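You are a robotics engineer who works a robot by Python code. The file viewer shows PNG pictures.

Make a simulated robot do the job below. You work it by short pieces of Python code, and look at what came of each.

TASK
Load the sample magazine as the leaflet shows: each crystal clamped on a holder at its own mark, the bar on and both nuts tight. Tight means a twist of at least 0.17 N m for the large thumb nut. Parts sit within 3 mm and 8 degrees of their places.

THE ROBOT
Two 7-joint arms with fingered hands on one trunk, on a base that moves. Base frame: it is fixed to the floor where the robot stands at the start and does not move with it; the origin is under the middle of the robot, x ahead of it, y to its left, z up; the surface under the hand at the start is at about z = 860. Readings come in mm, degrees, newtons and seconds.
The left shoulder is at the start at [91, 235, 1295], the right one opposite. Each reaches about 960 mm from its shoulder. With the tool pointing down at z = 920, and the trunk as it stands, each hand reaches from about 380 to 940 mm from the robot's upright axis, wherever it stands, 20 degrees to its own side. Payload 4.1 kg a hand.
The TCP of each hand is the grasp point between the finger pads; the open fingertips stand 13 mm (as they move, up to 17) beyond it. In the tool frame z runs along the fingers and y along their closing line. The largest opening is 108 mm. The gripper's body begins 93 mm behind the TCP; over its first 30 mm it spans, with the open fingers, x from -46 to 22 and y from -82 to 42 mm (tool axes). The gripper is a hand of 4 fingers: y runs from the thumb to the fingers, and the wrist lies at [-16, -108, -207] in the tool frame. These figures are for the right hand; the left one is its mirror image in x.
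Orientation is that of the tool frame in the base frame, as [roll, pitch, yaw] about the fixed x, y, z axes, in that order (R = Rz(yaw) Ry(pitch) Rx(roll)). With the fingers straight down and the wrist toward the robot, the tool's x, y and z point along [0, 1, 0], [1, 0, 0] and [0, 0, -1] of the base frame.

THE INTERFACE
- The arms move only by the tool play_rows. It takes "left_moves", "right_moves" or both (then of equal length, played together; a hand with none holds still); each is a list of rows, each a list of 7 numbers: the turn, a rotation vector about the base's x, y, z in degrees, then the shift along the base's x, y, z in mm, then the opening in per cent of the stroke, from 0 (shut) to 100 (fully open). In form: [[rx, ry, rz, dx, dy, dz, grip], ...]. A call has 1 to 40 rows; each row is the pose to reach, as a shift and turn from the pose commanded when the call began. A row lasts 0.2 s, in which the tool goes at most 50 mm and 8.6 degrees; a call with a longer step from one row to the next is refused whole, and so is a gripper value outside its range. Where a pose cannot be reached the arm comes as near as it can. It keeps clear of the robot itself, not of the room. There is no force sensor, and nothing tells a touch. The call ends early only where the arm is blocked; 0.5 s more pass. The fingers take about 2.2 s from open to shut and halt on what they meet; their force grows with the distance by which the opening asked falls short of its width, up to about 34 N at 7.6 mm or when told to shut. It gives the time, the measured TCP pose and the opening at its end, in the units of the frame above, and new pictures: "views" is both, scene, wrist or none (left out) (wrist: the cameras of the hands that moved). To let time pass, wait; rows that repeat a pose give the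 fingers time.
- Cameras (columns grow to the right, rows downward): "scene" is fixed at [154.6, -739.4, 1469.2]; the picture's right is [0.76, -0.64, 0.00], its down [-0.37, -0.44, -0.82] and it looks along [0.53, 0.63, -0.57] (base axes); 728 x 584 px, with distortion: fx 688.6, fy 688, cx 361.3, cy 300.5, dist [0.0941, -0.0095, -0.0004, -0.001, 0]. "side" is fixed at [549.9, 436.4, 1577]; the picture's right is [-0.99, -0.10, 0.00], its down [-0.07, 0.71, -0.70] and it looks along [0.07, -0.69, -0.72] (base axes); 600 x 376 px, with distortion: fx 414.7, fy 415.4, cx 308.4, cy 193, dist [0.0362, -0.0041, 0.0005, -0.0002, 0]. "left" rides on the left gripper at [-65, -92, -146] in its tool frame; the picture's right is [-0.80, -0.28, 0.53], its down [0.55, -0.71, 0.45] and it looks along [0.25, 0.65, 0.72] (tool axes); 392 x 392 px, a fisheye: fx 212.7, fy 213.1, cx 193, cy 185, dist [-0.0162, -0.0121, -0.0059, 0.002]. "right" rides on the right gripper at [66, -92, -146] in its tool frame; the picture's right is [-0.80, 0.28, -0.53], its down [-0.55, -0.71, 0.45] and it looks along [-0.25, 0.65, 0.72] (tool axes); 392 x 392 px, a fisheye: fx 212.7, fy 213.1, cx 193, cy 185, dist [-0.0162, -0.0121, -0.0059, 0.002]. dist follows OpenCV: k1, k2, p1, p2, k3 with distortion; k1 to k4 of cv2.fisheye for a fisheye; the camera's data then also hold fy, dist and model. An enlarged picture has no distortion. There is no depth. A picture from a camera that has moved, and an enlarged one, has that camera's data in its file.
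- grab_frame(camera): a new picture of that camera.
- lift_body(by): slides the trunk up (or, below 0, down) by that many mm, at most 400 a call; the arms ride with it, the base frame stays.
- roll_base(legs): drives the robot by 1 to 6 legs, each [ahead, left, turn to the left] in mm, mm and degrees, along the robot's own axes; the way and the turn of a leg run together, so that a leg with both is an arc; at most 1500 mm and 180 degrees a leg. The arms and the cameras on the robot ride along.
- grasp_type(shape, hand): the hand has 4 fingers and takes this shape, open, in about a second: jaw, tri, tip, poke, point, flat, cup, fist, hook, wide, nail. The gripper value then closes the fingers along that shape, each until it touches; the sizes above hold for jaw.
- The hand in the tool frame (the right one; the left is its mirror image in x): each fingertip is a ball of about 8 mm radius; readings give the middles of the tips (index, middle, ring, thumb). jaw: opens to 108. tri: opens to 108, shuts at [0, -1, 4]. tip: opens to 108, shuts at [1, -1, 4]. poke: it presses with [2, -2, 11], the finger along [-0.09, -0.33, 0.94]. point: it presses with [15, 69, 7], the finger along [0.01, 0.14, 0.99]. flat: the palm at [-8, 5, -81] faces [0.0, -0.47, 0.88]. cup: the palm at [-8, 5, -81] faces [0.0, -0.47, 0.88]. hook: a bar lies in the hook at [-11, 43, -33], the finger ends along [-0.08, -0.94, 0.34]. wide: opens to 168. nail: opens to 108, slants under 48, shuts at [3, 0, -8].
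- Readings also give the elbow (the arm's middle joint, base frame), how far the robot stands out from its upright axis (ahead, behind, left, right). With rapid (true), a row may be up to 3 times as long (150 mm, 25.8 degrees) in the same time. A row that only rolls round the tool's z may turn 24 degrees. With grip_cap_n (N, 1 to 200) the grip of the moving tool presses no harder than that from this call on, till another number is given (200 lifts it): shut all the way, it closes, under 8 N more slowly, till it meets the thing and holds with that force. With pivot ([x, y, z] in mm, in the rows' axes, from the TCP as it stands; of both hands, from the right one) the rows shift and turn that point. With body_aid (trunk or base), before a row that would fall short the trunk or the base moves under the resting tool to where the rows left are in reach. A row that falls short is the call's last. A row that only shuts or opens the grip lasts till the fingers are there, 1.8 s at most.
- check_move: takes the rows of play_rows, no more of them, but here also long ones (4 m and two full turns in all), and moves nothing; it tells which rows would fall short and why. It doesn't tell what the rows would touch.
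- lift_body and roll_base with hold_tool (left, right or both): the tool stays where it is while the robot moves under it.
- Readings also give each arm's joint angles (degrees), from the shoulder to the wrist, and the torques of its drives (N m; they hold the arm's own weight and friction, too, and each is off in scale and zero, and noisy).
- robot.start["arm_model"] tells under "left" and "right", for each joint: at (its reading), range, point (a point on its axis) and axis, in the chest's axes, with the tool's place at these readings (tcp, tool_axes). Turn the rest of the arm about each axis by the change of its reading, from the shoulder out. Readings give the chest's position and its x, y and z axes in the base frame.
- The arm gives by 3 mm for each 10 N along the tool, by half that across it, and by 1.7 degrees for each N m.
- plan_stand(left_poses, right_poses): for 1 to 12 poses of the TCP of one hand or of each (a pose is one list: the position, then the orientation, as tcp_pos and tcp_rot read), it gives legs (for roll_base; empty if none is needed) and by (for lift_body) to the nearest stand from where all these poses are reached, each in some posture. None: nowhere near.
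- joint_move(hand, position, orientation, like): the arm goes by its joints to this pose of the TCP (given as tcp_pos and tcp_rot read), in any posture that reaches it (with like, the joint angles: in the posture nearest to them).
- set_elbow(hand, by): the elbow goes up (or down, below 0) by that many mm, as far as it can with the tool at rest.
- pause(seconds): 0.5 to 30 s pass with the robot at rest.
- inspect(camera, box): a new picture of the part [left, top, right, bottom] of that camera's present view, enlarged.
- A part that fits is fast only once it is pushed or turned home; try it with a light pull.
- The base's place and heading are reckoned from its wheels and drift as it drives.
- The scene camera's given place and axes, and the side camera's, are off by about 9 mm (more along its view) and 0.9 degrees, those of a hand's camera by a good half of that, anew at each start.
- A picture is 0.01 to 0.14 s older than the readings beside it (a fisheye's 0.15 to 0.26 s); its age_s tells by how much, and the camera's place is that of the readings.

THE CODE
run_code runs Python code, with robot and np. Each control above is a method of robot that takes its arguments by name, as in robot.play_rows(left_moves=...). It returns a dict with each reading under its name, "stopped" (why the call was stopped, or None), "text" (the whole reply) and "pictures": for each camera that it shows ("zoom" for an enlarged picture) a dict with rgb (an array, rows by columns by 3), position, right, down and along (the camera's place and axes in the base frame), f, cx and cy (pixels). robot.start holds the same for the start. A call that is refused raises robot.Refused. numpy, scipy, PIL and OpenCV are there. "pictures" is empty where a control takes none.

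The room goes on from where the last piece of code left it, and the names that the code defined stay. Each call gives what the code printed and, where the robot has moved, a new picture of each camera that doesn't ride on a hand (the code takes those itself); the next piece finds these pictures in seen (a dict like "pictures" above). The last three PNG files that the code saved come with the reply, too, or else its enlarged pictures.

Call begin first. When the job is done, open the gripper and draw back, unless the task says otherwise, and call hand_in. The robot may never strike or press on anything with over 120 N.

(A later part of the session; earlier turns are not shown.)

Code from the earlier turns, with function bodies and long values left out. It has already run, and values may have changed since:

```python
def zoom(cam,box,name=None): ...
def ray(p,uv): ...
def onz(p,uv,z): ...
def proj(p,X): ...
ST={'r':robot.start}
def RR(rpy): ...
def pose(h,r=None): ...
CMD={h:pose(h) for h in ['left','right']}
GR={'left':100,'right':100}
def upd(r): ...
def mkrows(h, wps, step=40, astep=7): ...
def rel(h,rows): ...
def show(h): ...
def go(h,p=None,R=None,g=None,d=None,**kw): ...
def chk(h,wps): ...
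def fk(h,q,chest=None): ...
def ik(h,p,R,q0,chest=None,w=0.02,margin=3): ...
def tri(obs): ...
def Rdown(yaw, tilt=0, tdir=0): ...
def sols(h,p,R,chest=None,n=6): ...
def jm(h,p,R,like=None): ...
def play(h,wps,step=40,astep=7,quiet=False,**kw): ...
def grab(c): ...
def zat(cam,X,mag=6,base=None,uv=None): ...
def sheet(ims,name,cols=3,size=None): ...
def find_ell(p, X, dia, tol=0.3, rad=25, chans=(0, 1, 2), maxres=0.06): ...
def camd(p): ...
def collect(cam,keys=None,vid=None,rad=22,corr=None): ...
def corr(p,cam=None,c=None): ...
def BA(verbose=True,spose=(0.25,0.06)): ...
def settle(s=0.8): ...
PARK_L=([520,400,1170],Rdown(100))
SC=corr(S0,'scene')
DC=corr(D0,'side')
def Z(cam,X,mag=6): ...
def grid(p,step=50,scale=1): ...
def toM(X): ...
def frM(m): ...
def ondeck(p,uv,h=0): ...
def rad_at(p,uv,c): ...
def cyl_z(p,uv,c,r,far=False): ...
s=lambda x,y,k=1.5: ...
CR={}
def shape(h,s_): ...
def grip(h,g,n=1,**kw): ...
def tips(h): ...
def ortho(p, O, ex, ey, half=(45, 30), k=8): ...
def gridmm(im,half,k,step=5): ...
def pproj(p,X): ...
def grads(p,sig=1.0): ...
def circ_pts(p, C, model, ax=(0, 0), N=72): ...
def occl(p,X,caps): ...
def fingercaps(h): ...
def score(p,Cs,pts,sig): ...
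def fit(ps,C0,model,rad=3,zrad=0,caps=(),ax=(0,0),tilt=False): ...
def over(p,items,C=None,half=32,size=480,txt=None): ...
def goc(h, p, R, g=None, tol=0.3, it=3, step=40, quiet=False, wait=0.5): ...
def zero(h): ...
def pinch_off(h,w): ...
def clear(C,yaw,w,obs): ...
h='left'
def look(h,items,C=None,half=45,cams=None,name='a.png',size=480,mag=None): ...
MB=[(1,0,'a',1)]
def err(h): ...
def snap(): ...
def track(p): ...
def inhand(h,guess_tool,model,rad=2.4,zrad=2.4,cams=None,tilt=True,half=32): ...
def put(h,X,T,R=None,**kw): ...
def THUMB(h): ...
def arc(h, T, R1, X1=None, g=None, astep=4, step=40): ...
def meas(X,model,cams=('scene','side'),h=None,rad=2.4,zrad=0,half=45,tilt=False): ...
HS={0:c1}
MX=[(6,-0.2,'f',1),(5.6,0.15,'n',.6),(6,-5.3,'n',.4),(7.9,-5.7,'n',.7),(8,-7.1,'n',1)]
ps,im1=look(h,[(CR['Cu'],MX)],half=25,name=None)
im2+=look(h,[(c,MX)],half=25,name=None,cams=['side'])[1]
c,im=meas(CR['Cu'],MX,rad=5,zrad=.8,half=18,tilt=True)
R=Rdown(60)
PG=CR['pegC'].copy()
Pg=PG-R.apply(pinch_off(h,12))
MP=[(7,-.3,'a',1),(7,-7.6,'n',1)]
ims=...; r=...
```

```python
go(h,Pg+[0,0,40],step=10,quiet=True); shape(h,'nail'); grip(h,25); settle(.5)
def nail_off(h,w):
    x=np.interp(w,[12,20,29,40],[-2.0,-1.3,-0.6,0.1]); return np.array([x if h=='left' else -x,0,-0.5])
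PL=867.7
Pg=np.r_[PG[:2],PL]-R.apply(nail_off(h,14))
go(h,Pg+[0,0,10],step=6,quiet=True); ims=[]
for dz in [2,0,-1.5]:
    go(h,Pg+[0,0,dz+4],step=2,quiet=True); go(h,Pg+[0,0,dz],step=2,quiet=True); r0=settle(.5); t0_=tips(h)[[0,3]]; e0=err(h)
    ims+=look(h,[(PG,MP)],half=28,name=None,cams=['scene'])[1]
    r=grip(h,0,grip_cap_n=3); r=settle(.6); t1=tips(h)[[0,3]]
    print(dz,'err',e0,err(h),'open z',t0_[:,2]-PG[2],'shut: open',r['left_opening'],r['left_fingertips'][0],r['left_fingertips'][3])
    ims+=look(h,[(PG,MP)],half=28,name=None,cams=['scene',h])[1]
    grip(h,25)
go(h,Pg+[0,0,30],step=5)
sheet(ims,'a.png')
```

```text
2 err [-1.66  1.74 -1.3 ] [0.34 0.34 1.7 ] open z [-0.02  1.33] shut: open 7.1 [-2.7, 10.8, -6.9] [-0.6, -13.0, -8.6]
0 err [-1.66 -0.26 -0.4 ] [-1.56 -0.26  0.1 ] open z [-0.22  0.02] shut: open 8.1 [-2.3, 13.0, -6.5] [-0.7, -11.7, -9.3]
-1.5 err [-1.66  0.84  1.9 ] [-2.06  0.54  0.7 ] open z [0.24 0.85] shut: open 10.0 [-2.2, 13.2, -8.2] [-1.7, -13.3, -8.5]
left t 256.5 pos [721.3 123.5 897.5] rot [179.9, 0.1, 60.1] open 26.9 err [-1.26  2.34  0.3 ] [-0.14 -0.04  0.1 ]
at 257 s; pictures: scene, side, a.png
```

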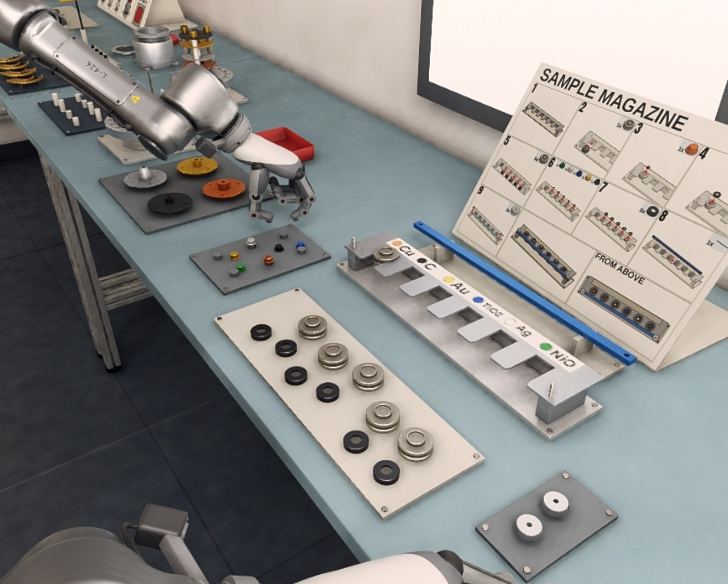

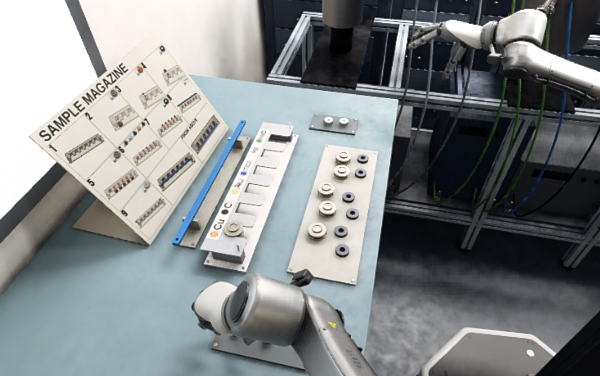

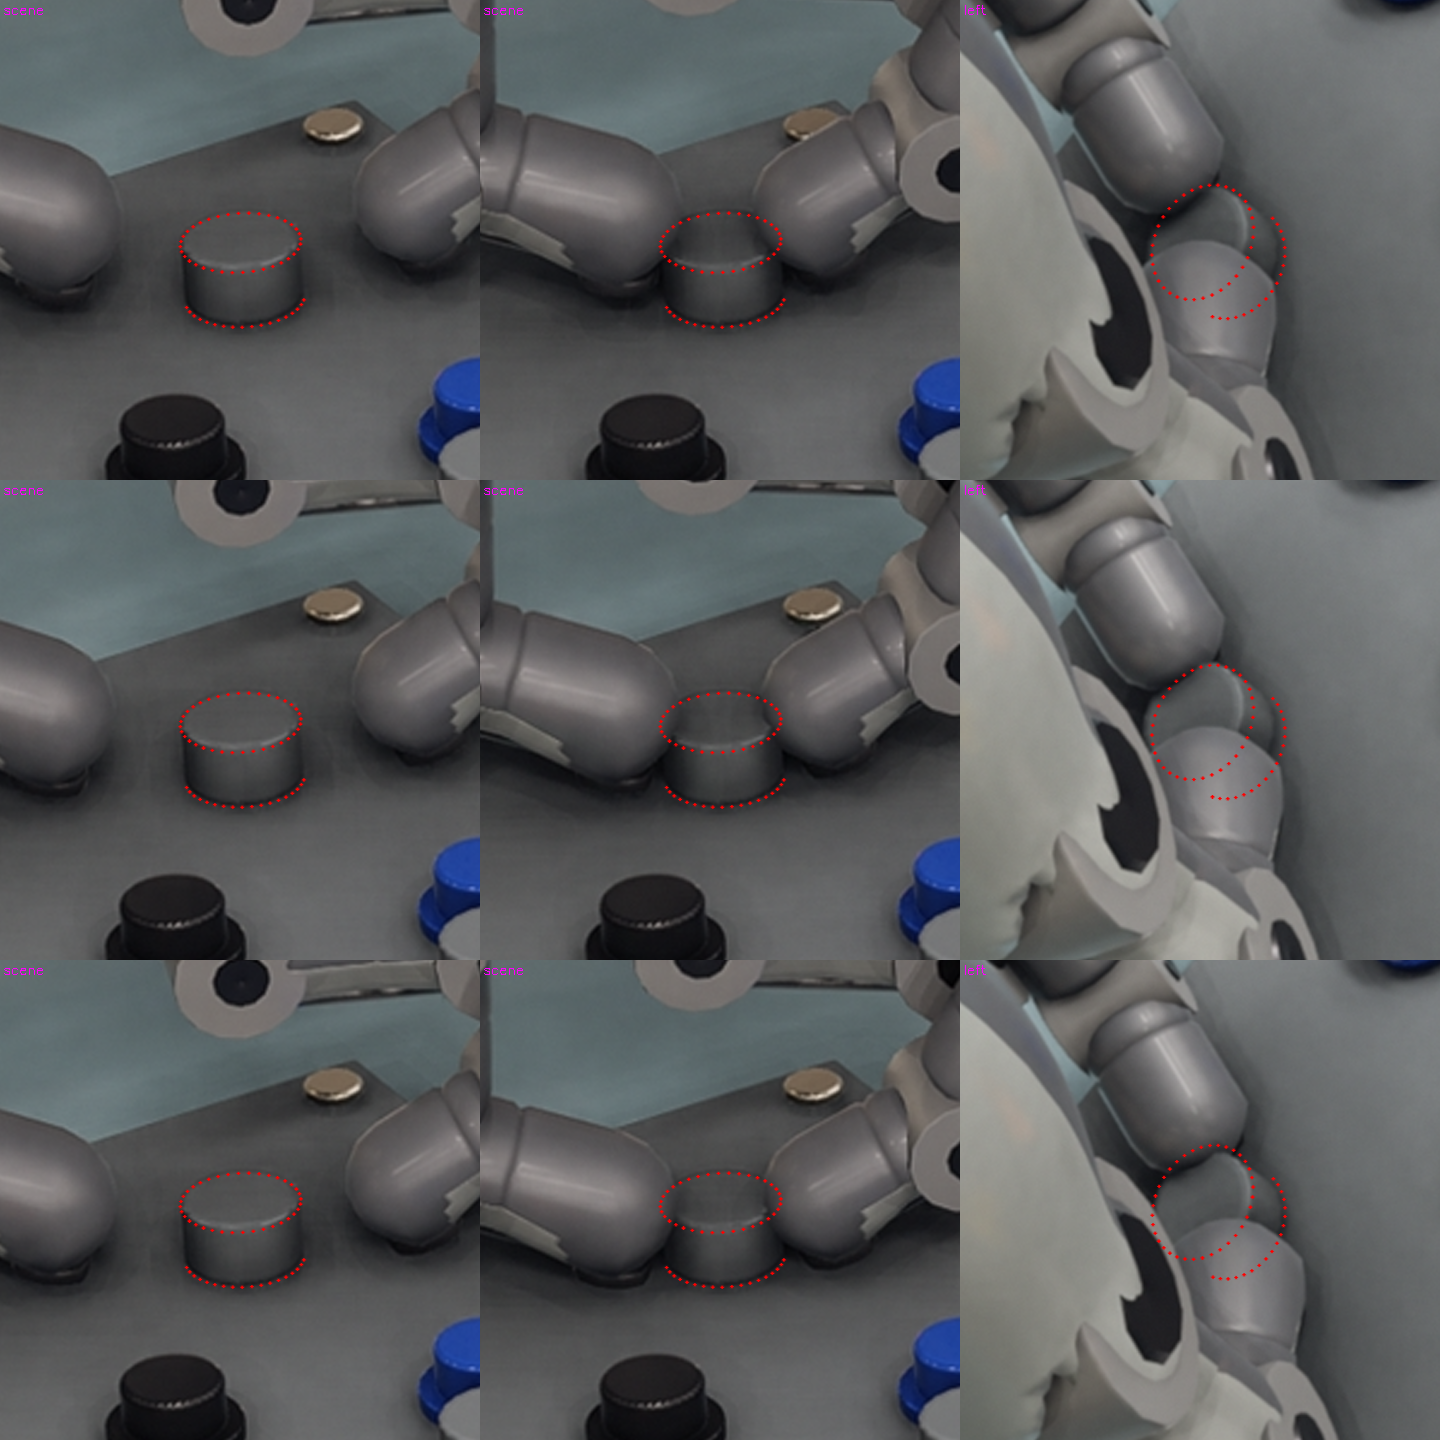

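```python
def toolmeas(h,X,model,rad=3,half=25,mag=5):
    r=settle(.5); P,Q=pose(h); p=Z(h,X,mag)
    c,sc=fit([p],X,model,rad=rad,caps=fingercaps(h))
    return Q.inv().apply(c-P),c,sc,over(p,[(c,model)],half=half,txt=h)
def align(h,X,model,Toff,zt,R,hover=6,tol=(0.45,0.9),it=4,ims=None,bias=None):
    # brings tool point Toff (x,y) over X; TCP height zt+hover; returns TCP command for the grasp height
    Pg=np.array(X,float)-R.apply([Toff[0],Toff[1],0]); Pg[2]=zt
    if bias is not None: Pg[:2]+=bias
    for i in range(it):
        go(h,Pg+[0,0,hover+5],R,step=6,quiet=True); go(h,Pg+[0,0,hover],step=2.5,quiet=True)
        T,c,sc,im=toolmeas(h,X,model); e=T[:2]-Toff[:2]
        print('  align',i,'off in tool',e,'score %.2f'%sc,'read err',err(h))
        if abs(e[0])<tol[0] and abs(e[1])<tol[1]: break
        if i<it-1: Pg=Pg+R.apply([e[0],e[1],0])*(1 if i==0 else .7)
    if ims is not None: ims.append(im)
    return Pg
R=Rdown(60); X=CR['Cu']; ims=[]
go(h,np.r_[X[:2],905],R,step=20,quiet=True)
Pg=align(h,X,MX,nail_off(h,12),X[2]-1.8-8.5,R,hover=0,ims=ims)
ims+=look(h,[(X,MX)],half=28,name=None,cams=['scene','side'])[1]
sheet(ims,'a.png')
```

```text
align 0 off in tool [-2.12  1.58] score 1.08 read err [-0.54  2.03 -0.14]
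  align 1 off in tool [ 4.06 -0.13] score 1.13 read err [-2.35 -0.55  0.06]
  align 2 off in tool [-2.3  -1.66] score 1.19 read err [-0.99  1.24  0.46]
  align 3 off in tool [1.37 0.22] score 1.25 read err [-0.88  0.46  0.86]
at 267 s; pictures: scene, side, a.png
```

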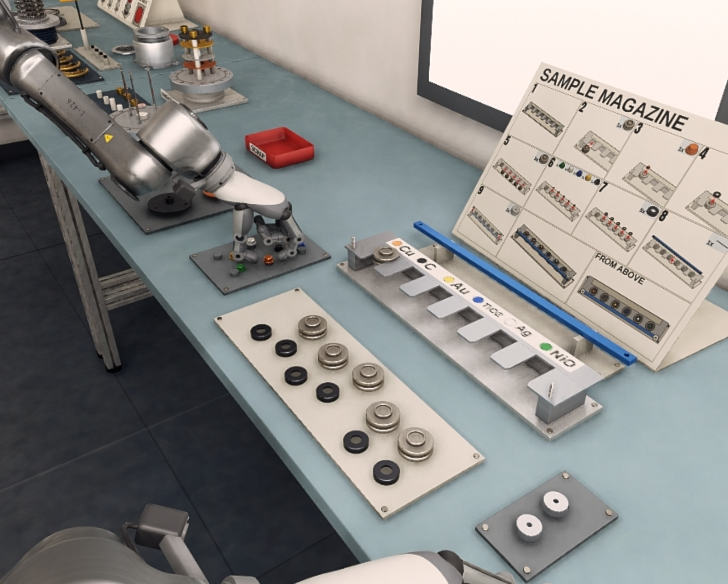

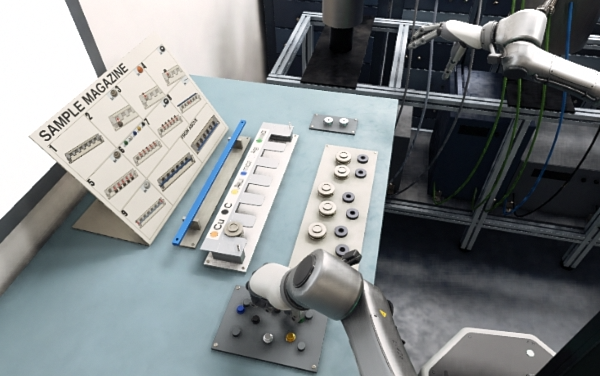

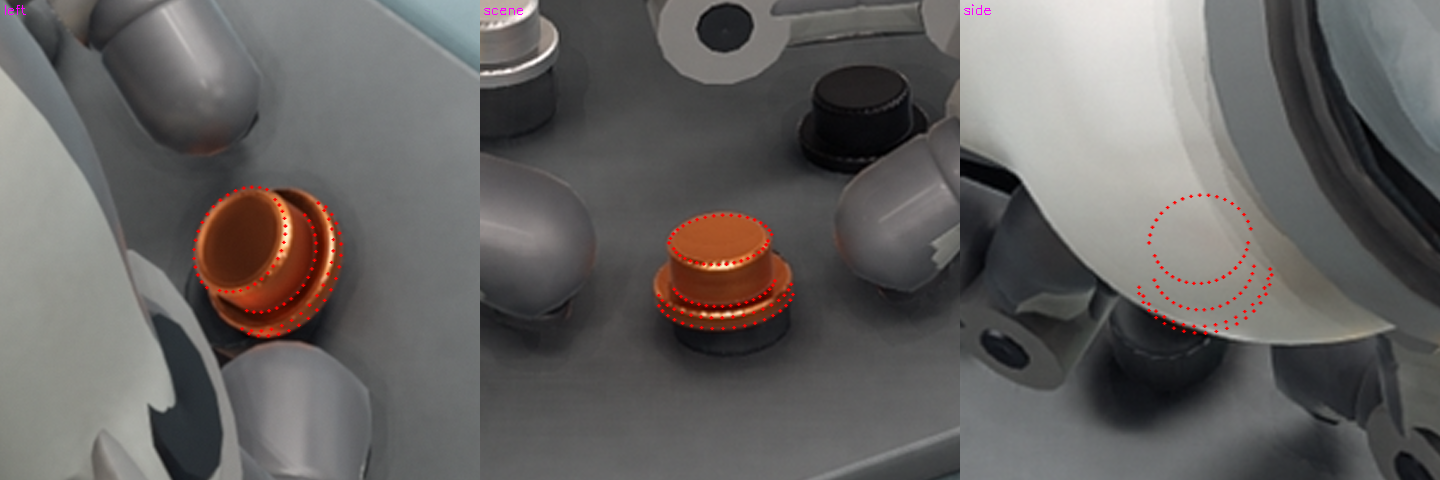

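```python
def actual(h,X,model):
    T,c,sc,im=toolmeas(h,X,model,rad=4); return X-pose(h)[1].apply(T)
Pb=Pg+[0,0,12]
go(h,Pb,step=4,quiet=True)
def rep(tag): 
    e0=err(h); a=actual(h,X,MX); print(tag,'act-cmd',(a-CMD[h][0])[:2],'read',e0,err(h),'chest',ST['r']['chest position'],'elbow',ST['r']['left_elbow'])
rep('up')
for j in range(2):
    play(h,[(Pb,R,GR[h])]*5,quiet=True); rep('hold')
for j in range(3):
    go(h,Pb+[0,0,5],step=6,quiet=True); go(h,Pb,step=2.5,quiet=True); rep('down')
    play(h,[(Pb,R,GR[h])]*5,quiet=True); rep(' hold')
for d in [(0,2,0),(0,-2,0),(0,-2,0),(0,2,0),(1.5,0,0),(-1.5,0,0)]:
    go(h,d=d,step=.5,quiet=True); rep(str(d))
```

```text
up act-cmd [-1.54 -0.47] read [-1.38  0.56  0.06] [-1.48  0.46 -0.04] chest [2.2, -1.3, 1283.6] elbow [414.3, 419.4, 1205.2]
hold act-cmd [-0.86 -0.3 ] read [-1.58  0.36 -0.14] [-1.58  0.46 -0.14] chest [2.2, -1.3, 1283.6] elbow [411.8, 420.8, 1205.5]
hold act-cmd [-0.86 -0.41] read [-1.58  0.46 -0.14] [-1.58  0.36 -0.14] chest [2.2, -1.3, 1283.6] elbow [411.8, 420.8, 1205.5]
down act-cmd [-1.37 -0.01] read [-0.28  1.96  1.56] [-0.28  0.86  0.56] chest [3.4, -2.3, 1287.5] elbow [418.5, 418.8, 1210.4]
 hold act-cmd [-1.37  0.1 ] read [-0.28  0.96  0.56] [-0.28  0.96  0.56] chest [3.4, -2.3, 1287.5] elbow [414.8, 416.2, 1208.5]
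down act-cmd [-0.67  0.93] read [-1.08  0.86  0.06] [-1.08  0.76 -0.14] chest [3.4, -2.3, 1287.5] elbow [415.5, 420.1, 1210.4]
 hold act-cmd [-0.8  0.9] read [-1.08  0.76 -0.14] [-1.08  0.76 -0.14] chest [3.4, -2.3, 1287.5] elbow [415.5, 420.1, 1210.4]
down act-cmd [-2.06  2.78] read [-1.28  2.06 -0.94] [-1.28  2.06 -0.84] chest [3.4, -2.3, 1287.5] elbow [415.0, 418.3, 1209.8]
 hold act-cmd [-2.81  2.59] read [-1.28  2.16 -0.74] [-1.28  2.06 -0.74] chest [3.4, -2.3, 1287.5] elbow [415.0, 418.3, 1209.8]
(0, 2, 0) act-cmd [-2.19  2.17] read [-1.78  1.46  0.36] [-1.78  1.36  0.36] chest [3.4, -2.3, 1287.5] elbow [411.8, 420.0, 1208.4]
(0, -2, 0) act-cmd [-3.14  0.94] read [-1.98  1.16  0.06] [-1.88  1.06  0.16] chest [3.4, -2.3, 1287.5] elbow [415.1, 418.7, 1208.3]
(0, -2, 0) act-cmd [0.38 2.52] read [-0.38  1.36 -1.24] [-0.28  1.46 -1.24] chest [3.4, -2.3, 1287.5] elbow [415.5, 418.2, 1208.7]
(0, 2, 0) act-cmd [-1.27  1.02] read [0.02 1.26 1.16] [-0.08  1.16  1.06] chest [3.4, -2.3, 1287.5] elbow [415.5, 418.2, 1208.7]
(1.5, 0, 0) act-cmd [0.29 1.06] read [ 0.32  1.16 -0.24] [ 0.42  1.16 -0.24] chest [3.4, -2.3, 1287.5] elbow [416.5, 418.2, 1206.9]
(-1.5, 0, 0) act-cmd [-0.01  1.21] read [0.02 0.56 1.76] [-0.08  0.36  1.66] chest [3.4, -2.3, 1287.5] elbow [416.0, 418.3, 1208.6]
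at 290 s; pictures: scene, side, 691_zoom.png, 695_zoom.png, 699_zoom.png
```

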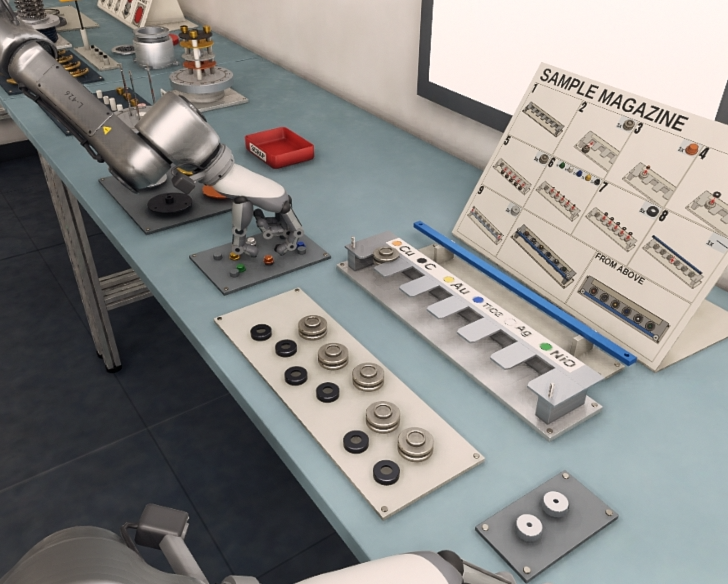

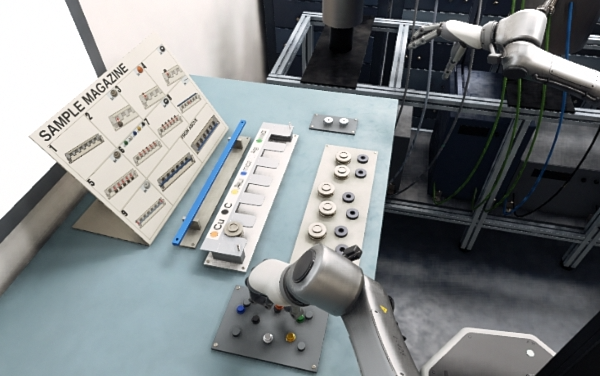

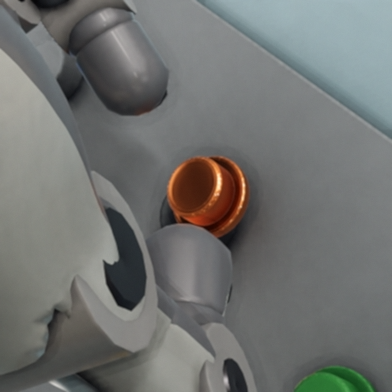

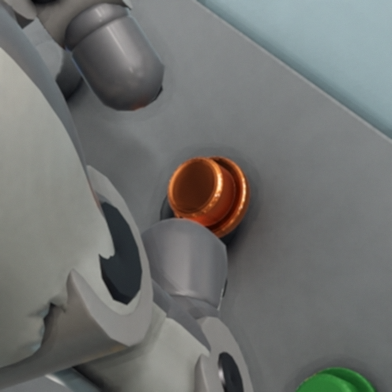

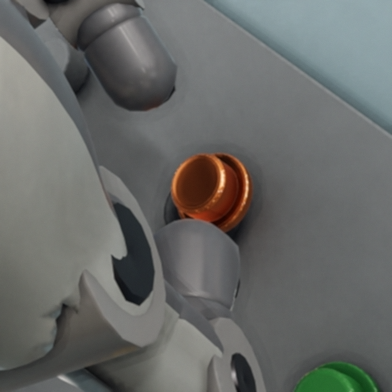

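```python
def toolmeas(h,X,model,rad=3,half=25,mag=5,zw=0.5,zt=None):
    r=settle(.5); P,Q=pose(h); p=Z(h,X,mag)
    zt=P[2]*zw+CMD[h][0][2]*(1-zw) if zt is None else zt
    X2=np.array(X,float)+[0,0,P[2]-zt]
    c,sc=fit([p],X2,model,rad=rad,caps=fingercaps(h))
    return Q.inv().apply(c-P),c,sc,over(p,[(c,model)],half=half,txt=h)
def trim(h,X,model,Toff,tol=(0.45,0.9),it=8,ims=None,gain=.55,zt=None):
    ok=False
    for i in range(it):
        T,c,sc,im=toolmeas(h,X,model,zt=zt); e=T[:2]-Toff[:2]
        print('  trim',i,'off in tool',e,'score %.2f'%sc,'read err',err(h))
        if abs(e[0])<tol[0] and abs(e[1])<tol[1]: ok=True; break
        if i<it-1: go(h,d=CMD[h][1].apply([e[0],e[1],0])*gain,quiet=True)
    if ims is not None: ims.append(im)
    return ok
ims=[]
go(h,Pg+[0,0,4],step=3,quiet=True); go(h,Pg,step=1.5,quiet=True)
ok=trim(h,X,MX,nail_off(h,12),ims=ims)
ims+=look(h,[(X,MX)],half=25,name=None,cams=['scene'])[1]
if ok:
    r=grip(h,0,grip_cap_n=3); r=settle(.6); print(r['left_opening'],r['left_fingertips'],err(h))
    ims+=look(h,[(X,MX)],half=25,name=None,cams=[h,'scene'])[1]
sheet(ims,'a.png',cols=2)
```

```text
trim 0 off in tool [0.52 1.67] score 1.22 read err [-1.08  1.16  0.56]
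  trim 1 off in tool [-0.64  0.91] score 1.20 read err [-1.12  1.47  0.16]
  trim 2 off in tool [-0.37  0.37] score 1.04 read err [-0.58  1.43  0.96]
8.7 [[-3.9, 11.0, -8.2], [9.1, -3.1, -56.0], [26.7, -7.2, -64.9], [-0.9, -14.1, -8.2]] [-1.38  1.03  1.16]
at 297 s; pictures: scene, side, a.png
```

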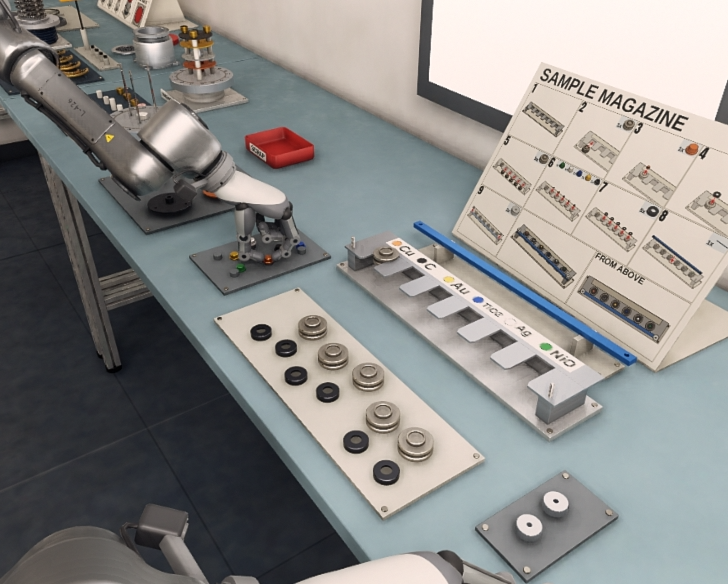

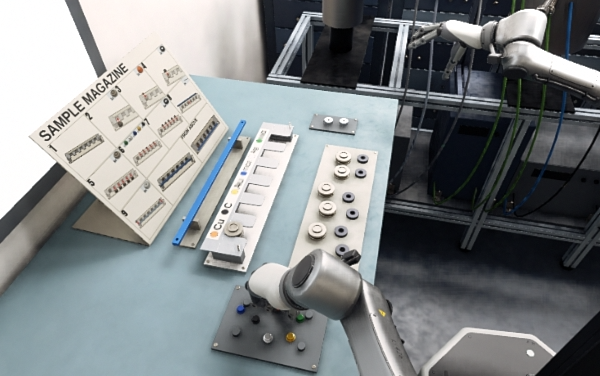

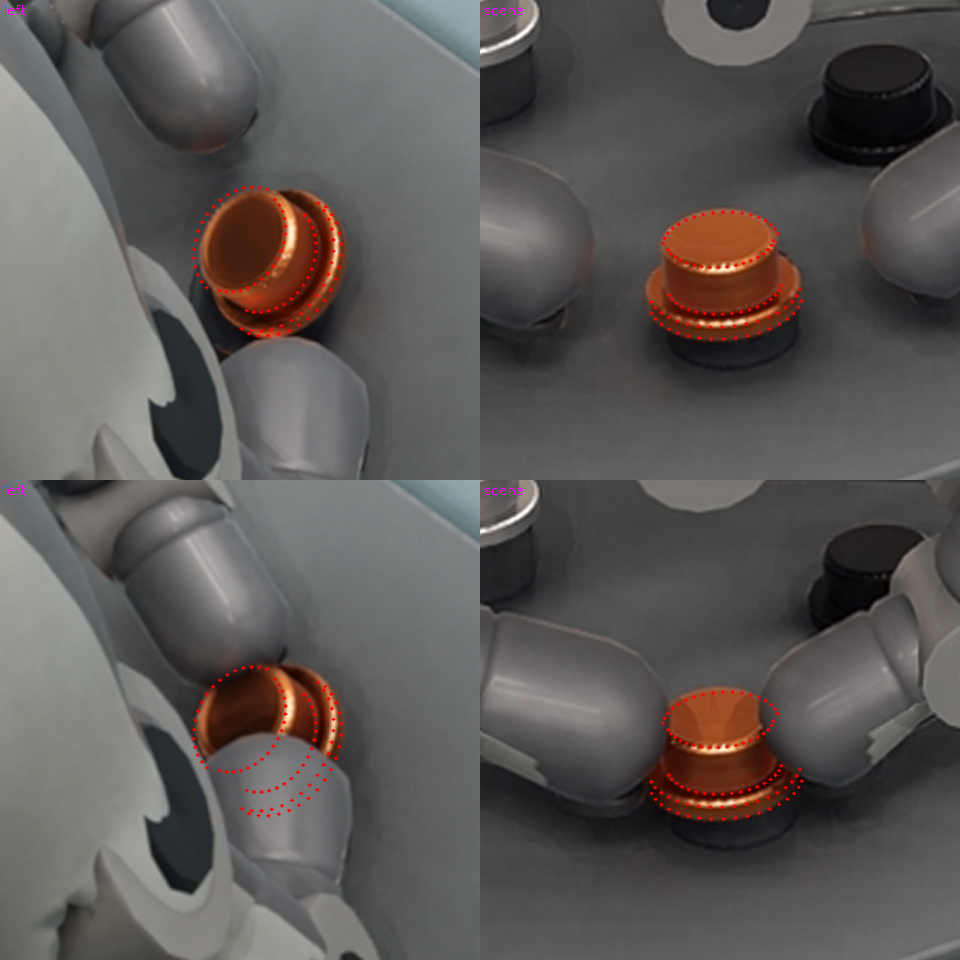

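```python
go(h,d=[0,0,16],step=8,quiet=True); r=settle(.6); print(r['left_opening'])
c,ax,im2=inhand(h,[-2,0,-10.3],MX,half=25,cams=['scene','left'],zrad=0,tilt=False)
r=settle(3); print(r['left_opening'])
im2+=look(h,[(c,MX)],half=25,name=None,cams=['scene','left'])[1]
sheet(im2,'a.png',cols=2)
```

```text
8.0
held at [650.56  60.07 899.34] mag [-149.37  282.3    -5.86] tool [ -3.82  -2.21 -10.3 ] score 0.78 tilt deg [0. 0.] open 8.0
7.6
at 301 s; pictures: scene, side, a.png
```

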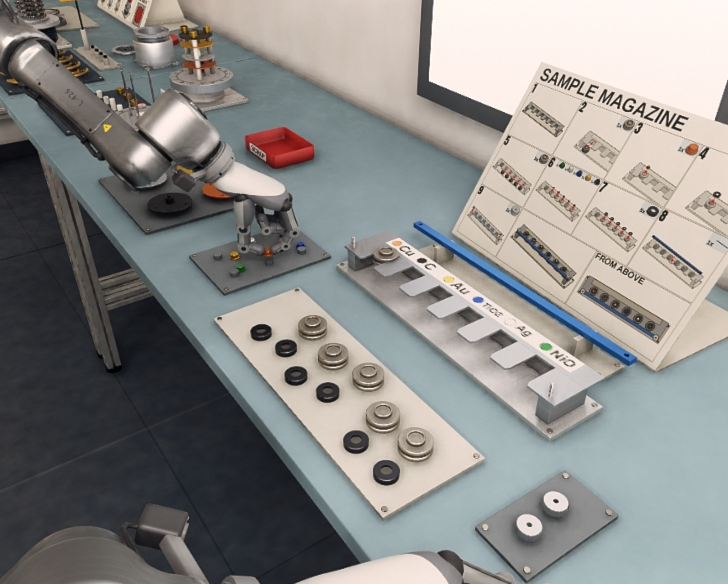

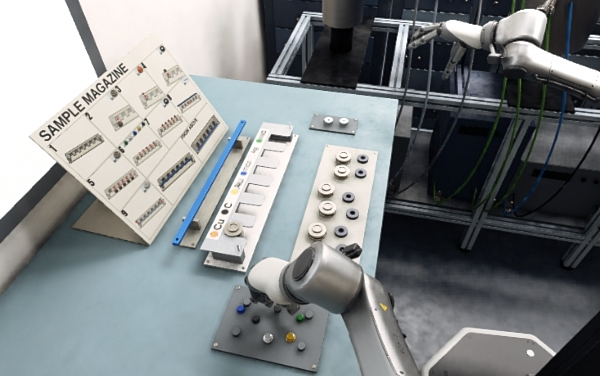

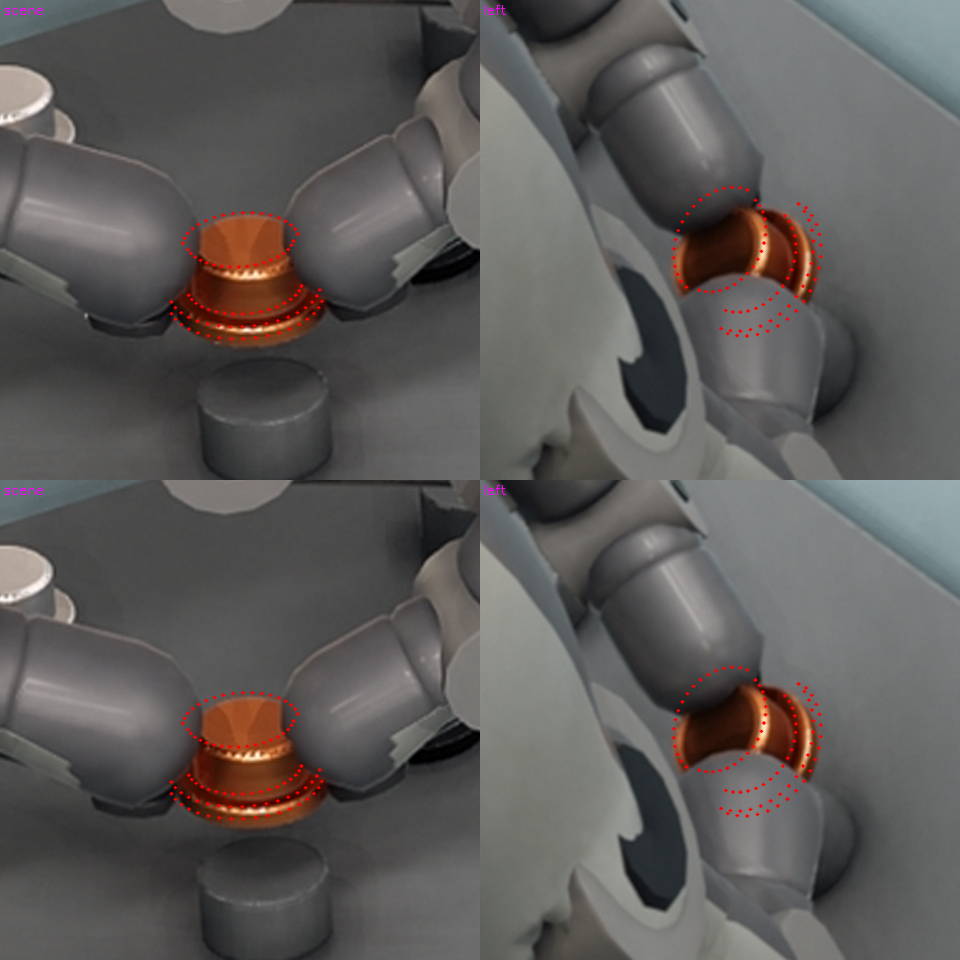

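```python
MHB=[(11,-0.6,'n',1),(11,-4.6,'n',1),(20,-5.5,'a',1),(20,-8.6,'n',1)]
def relmeas(h,Hc,Xg,model,cams,rad=2.4,zrad=2,half=25,hmodel=MHB,extra=(),tilt=False):
    ps=[]; caps=fingercaps(h)+list(extra)
    for cn in cams:
        p=Z(cn,(np.array(Hc)+Xg)/2,6 if cn in('scene','side') else 4.5)
        if cn in('left','right'):
            ch,sh=fit([p],Hc,hmodel,rad=3,caps=caps); p['position']=p['position']+(Hc-ch); print('   cam shift',(Hc-ch)[:2],'%.2f'%sh,end='')
        ps.append(p)
    out=fit(ps,Xg,model,rad=rad,zrad=zrad,caps=caps,tilt=tilt); c=out[0]; ax=out[2] if tilt else np.zeros(2)
    print('  rel',c-Hc,'score %.2f'%out[1],'open',ST['r'][h+'_opening'],'t',ST['r']['t'],np.degrees(ax) if tilt else '')
    return c,[over(p,[(c,model,ax),(Hc,hmodel)],C=(c+Hc)/2,half=half,txt=p['cam']) for p in ps]
TX=np.array([-2.3,-0.8,-8.6]); Hc=HS[0]
Ph=Hc+[0,0,7.7+2.5]-R.apply(TX)+[1,-0.8,0]
play(h,[(CMD[h][0]*[1,1,0]+[0,0,945],R,0,25),(Ph*[1,1,0]+[0,0,945],R,0,32),(Ph+[0,0,6],R,0,12),(Ph,R,0,3)],grip_cap_n=2); settle(.5)
c,ims=relmeas(h,Hc,Hc+[0,0,10.2],MX,['scene','left'],rad=3.2,zrad=2.4)
sheet(ims,'a.png',size=700)
```

```text
left t 303.9 pos [773.1 -80.6 916.9] rot [179.9, 0.1, 60.1] open 0.0 err [-0.22  0.29 -0.07] [-0.14 -0.04  0.1 ]
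   cam shift [-0.66  0.52] 1.04  rel [-3.24 -2.46  8.16] score 1.13 open 0.0 t 304.4
at 304 s; pictures: scene, side, a.png
```

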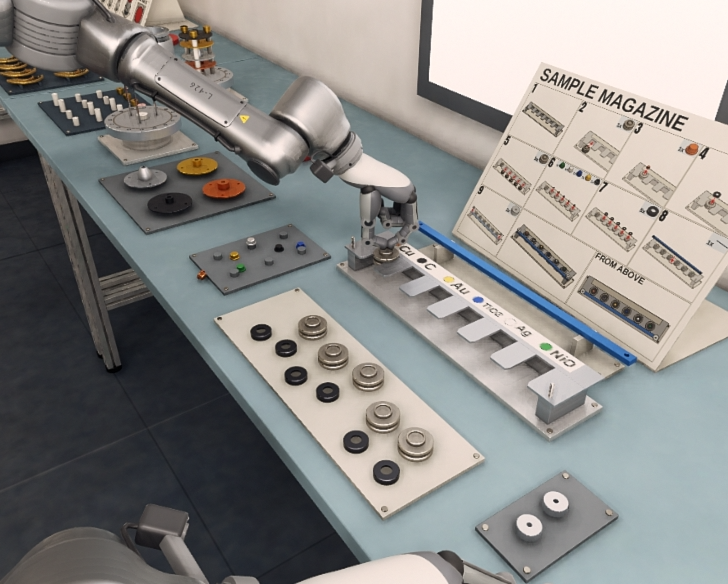

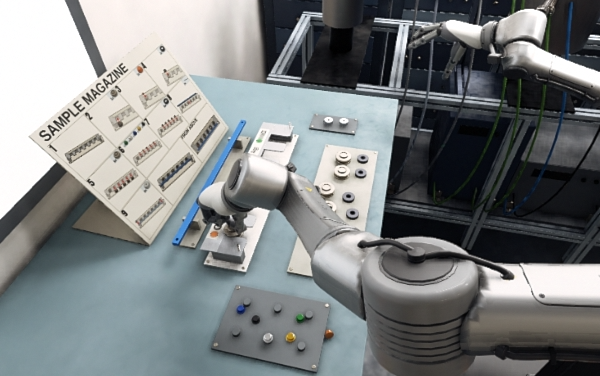

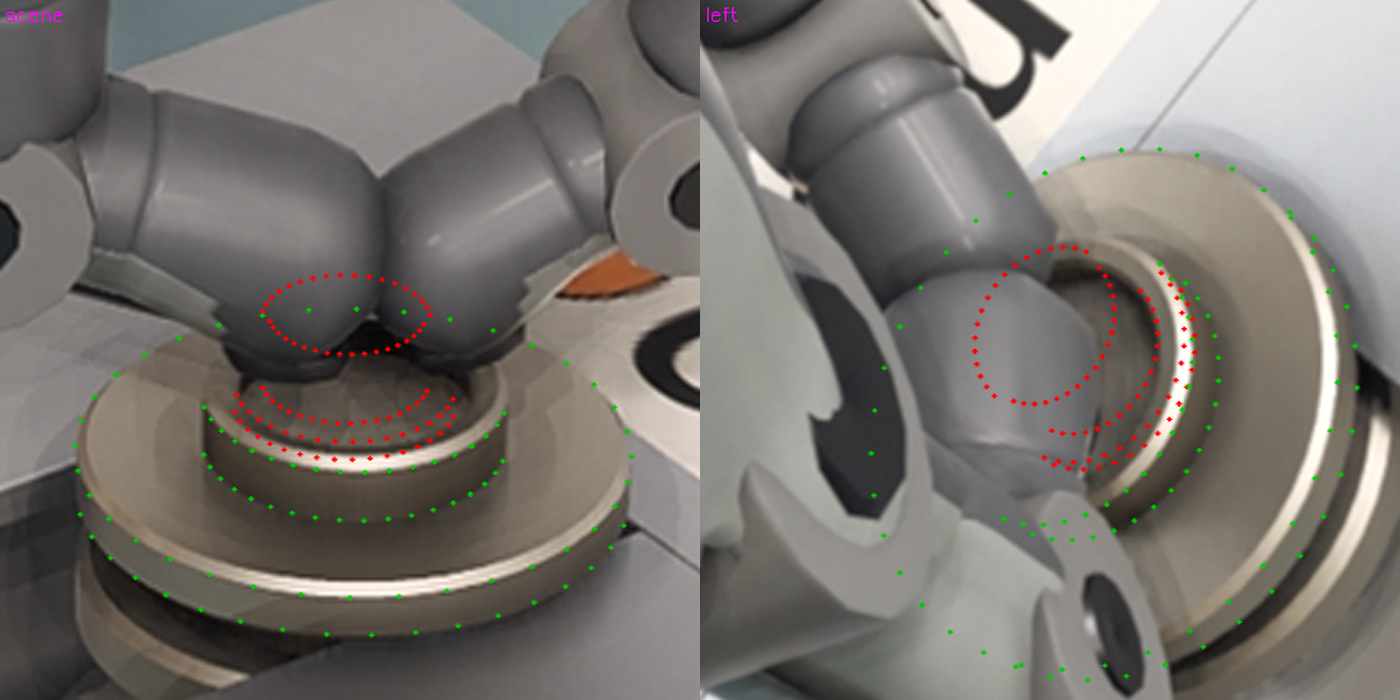

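```python
go(h,d=[0,0,60],step=20,g=25,quiet=True)
go(h,[640,0,1040],Rdown(70),quiet=True); go(h,[600,200,1100],Rdown(80),quiet=True); go(h,*PARK_L); settle(1)
X0,e=tri([(SC,(202,275)),(DC,(329,335))]); print(X0,e)
A=Z('scene',X0); B=Z('side',X0)
sheet([over(A,[(X0,MB)],half=25,size=700),over(B,[(X0,MB)],half=25,size=700)],'a.png')
sheet([Z('scene',[650,100,875])['rgb'],Z('side',[650,100,875],5)['rgb']],'b.png')
```

```text
left t 311.5 pos [ 519.1  402.1 1169.5] rot [179.6, 0.0, 99.9] open 27.1 err [-0.9  2.1 -0.5] [ 0.07 -0.39 -0.1 ]
[557.21 104.95 868.58] [0.53, 0.53]
at 313 s; pictures: scene, side, a.png, b.png
```

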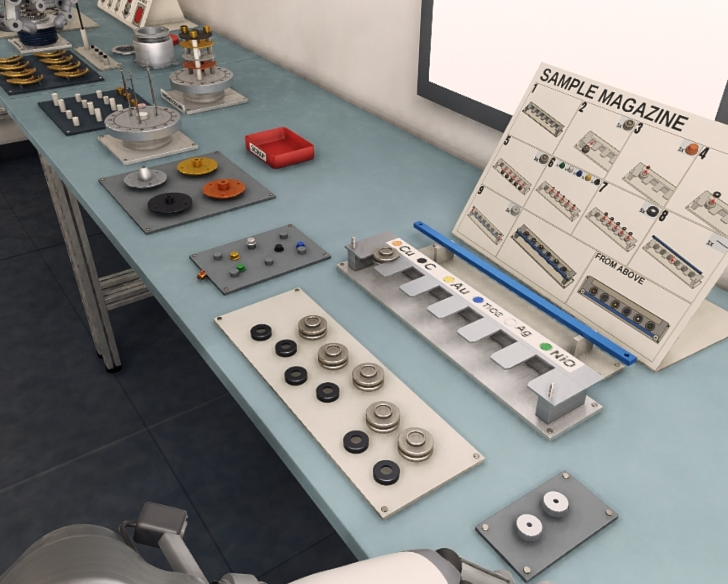

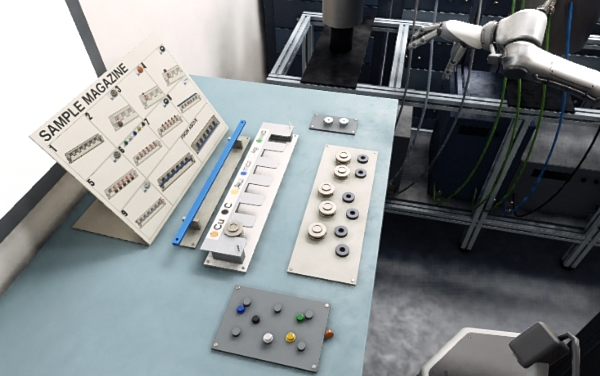

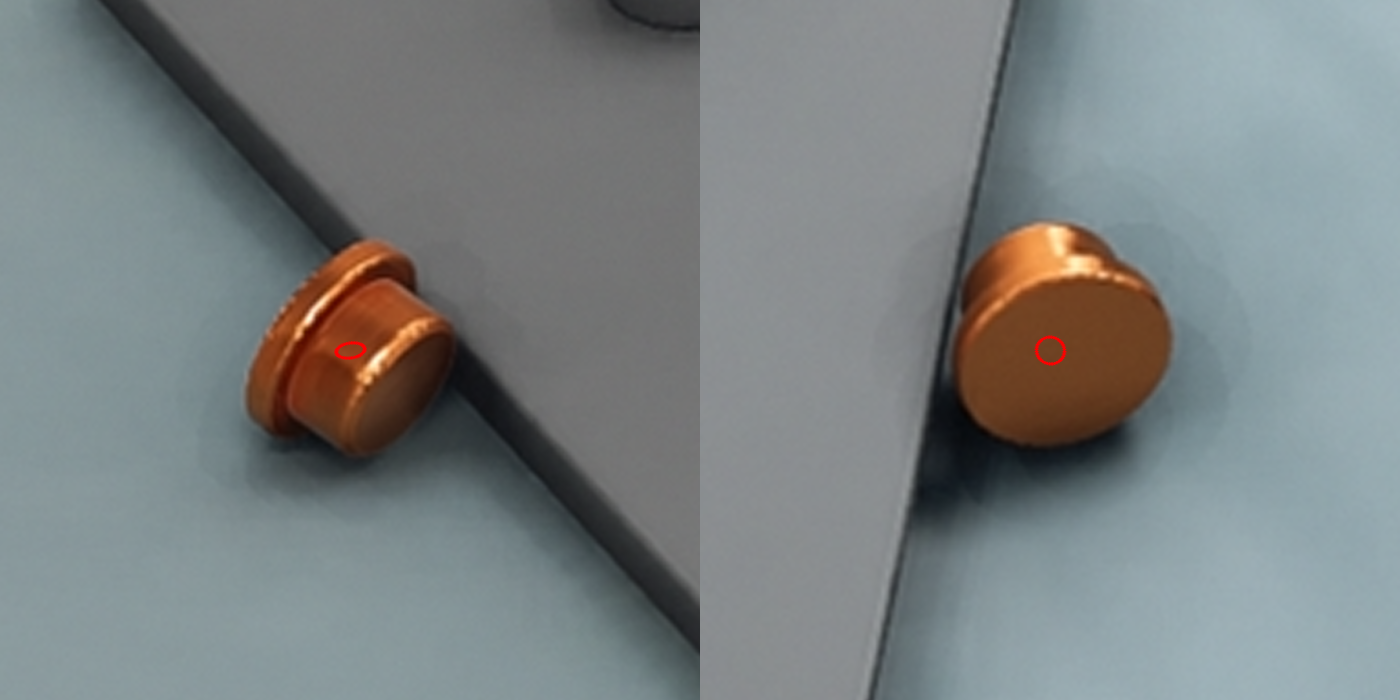

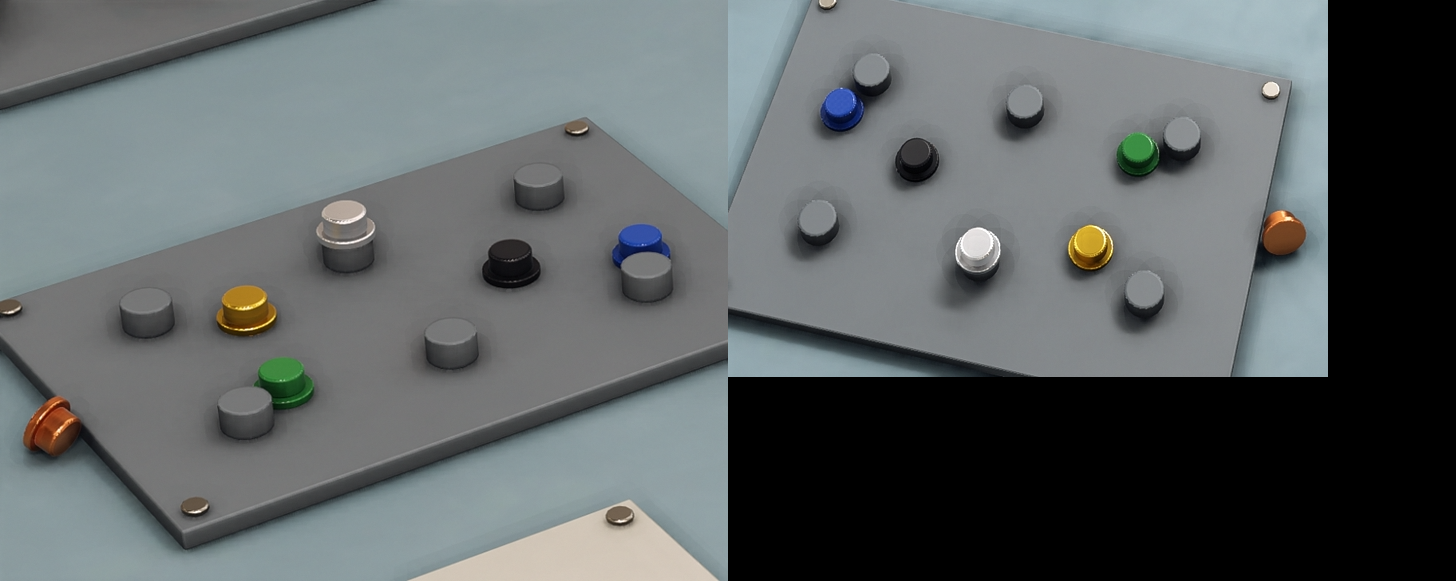

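```python
CR['C'],_=meas(CR['C'],MX,rad=2,zrad=.4)
R=Rdown(95); X=CR['C']
go(h,[620,200,1080],R,quiet=True); go(h,[X[0],X[1],960],R,quiet=True); print(ST['r']['left_joint angles'])
Pg=np.r_[X[:2],PL]-R.apply(nail_off(h,12))+[1,-.8,0]
go(h,Pg+[0,0,20],step=15,g=24,quiet=True); go(h,Pg+[0,0,1.5],step=4,quiet=True)
ims=[]
ok=trim(h,X,MX,nail_off(h,12),ims=ims)
go(h,d=[0,0,-3],step=1,quiet=True)
T,c,sc,im=toolmeas(h,X,MX,zt=PL-.5); print('down',T,err(h)); ims.append(im)
ims+=look(h,[(X,MX)],half=25,name=None,cams=['scene'])[1]
sheet(ims,'a.png')
```

```text
seen at [692.1   91.36 875.12] mag [-111.48  317.93  -30.08] score 1.40 
[75.6, 43.5, -92.2, 105.0, 38.6, -69.1, 98.8]
  trim 0 off in tool [0.27 0.04] score 1.15 read err [-1.72  0.14  1.7 ]
down [-2.32  1.37 -7.91] [-1.82  0.84  1.3 ]
at 322 s; pictures: scene, side, a.png
```

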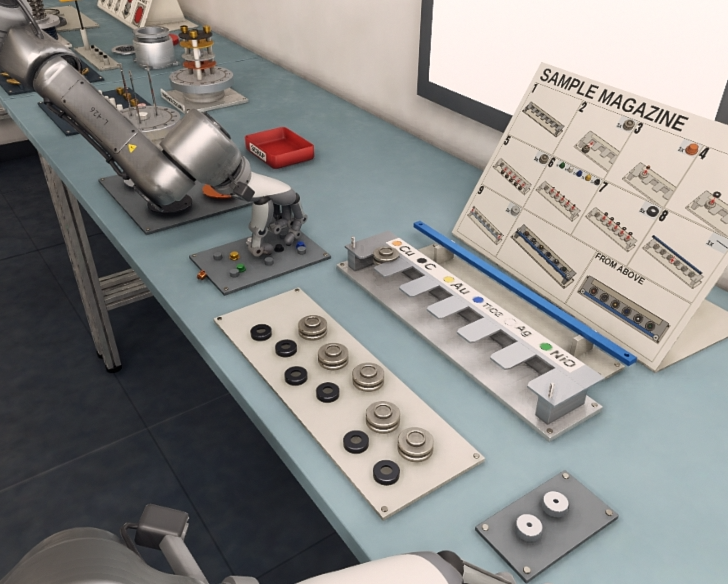

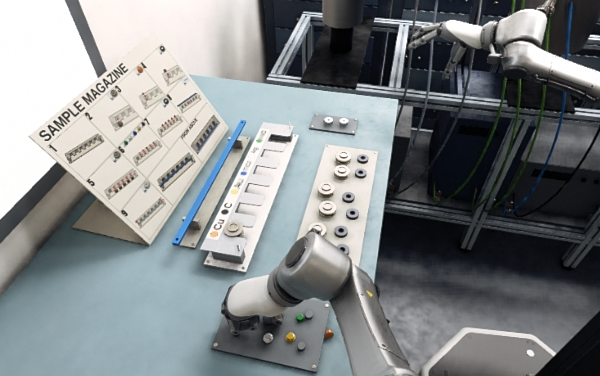

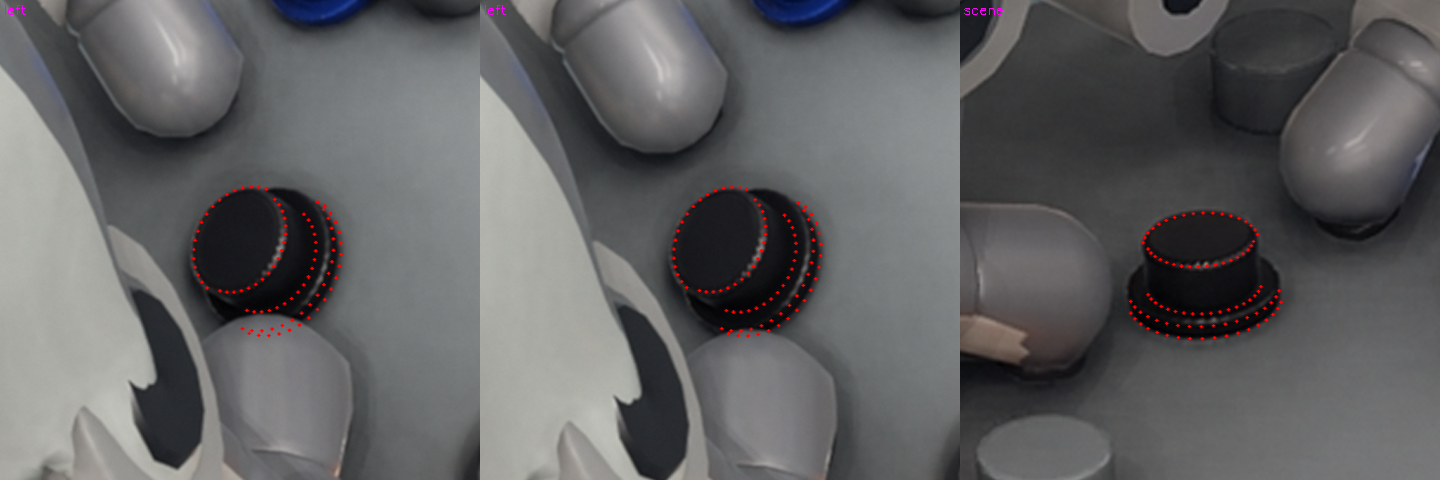

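```python
def pics(h,X,cams,half=20,size=360,txt=''):
    out=[]
    for cn in cams:
        p=Z(cn,X,6 if cn in('scene','side') else 6); q=dict(p); q['rgb']=(255*(p['rgb']/255.)**0.6).astype(np.uint8)
        out.append(over(q,[],C=X,half=half,size=size,txt=cn+' '+txt))
    return out
go(h,d=[0,0,-.7],quiet=True)
r=grip(h,0,grip_cap_n=5); r=settle(.5); print(r['t'],r['left_opening'],r['left_fingertips'][0],r['left_fingertips'][3],err(h))
ims=pics(h,X,['scene',h],txt='shut')
go(h,d=[0,0,7],step=8,quiet=True)
for w in [.5,2,3,5]:
    r=settle(w); print(r['t'],r['left_opening'],r['left_fingertips'][0],r['left_fingertips'][3],err(h))
    ims+=pics(h,X+[0,0,4],['scene',h],txt=str(r['t']))
sheet(ims,'a.png',cols=4)
```

```text
323.9 11.5 [-3.2, 14.3, -8.8] [-2.4, -12.4, -9.2] [-0.92  0.94  0.5 ]
325.1 8.7 [-3.4, 12.9, -8.4] [-1.5, -12.2, -9.0] [-0.72  1.64 -0.3 ]
327.1 8.7 [-3.4, 12.9, -8.4] [-1.5, -12.2, -9.0] [-0.72  1.54 -0.4 ]
330.1 8.7 [-3.4, 12.9, -8.4] [-1.5, -12.2, -9.0] [-0.82  1.54 -0.4 ]
335.1 8.7 [-3.4, 12.9, -8.4] [-1.5, -12.2, -9.0] [-0.82  1.54 -0.4 ]
at 335 s; pictures: scene, side, a.png
```

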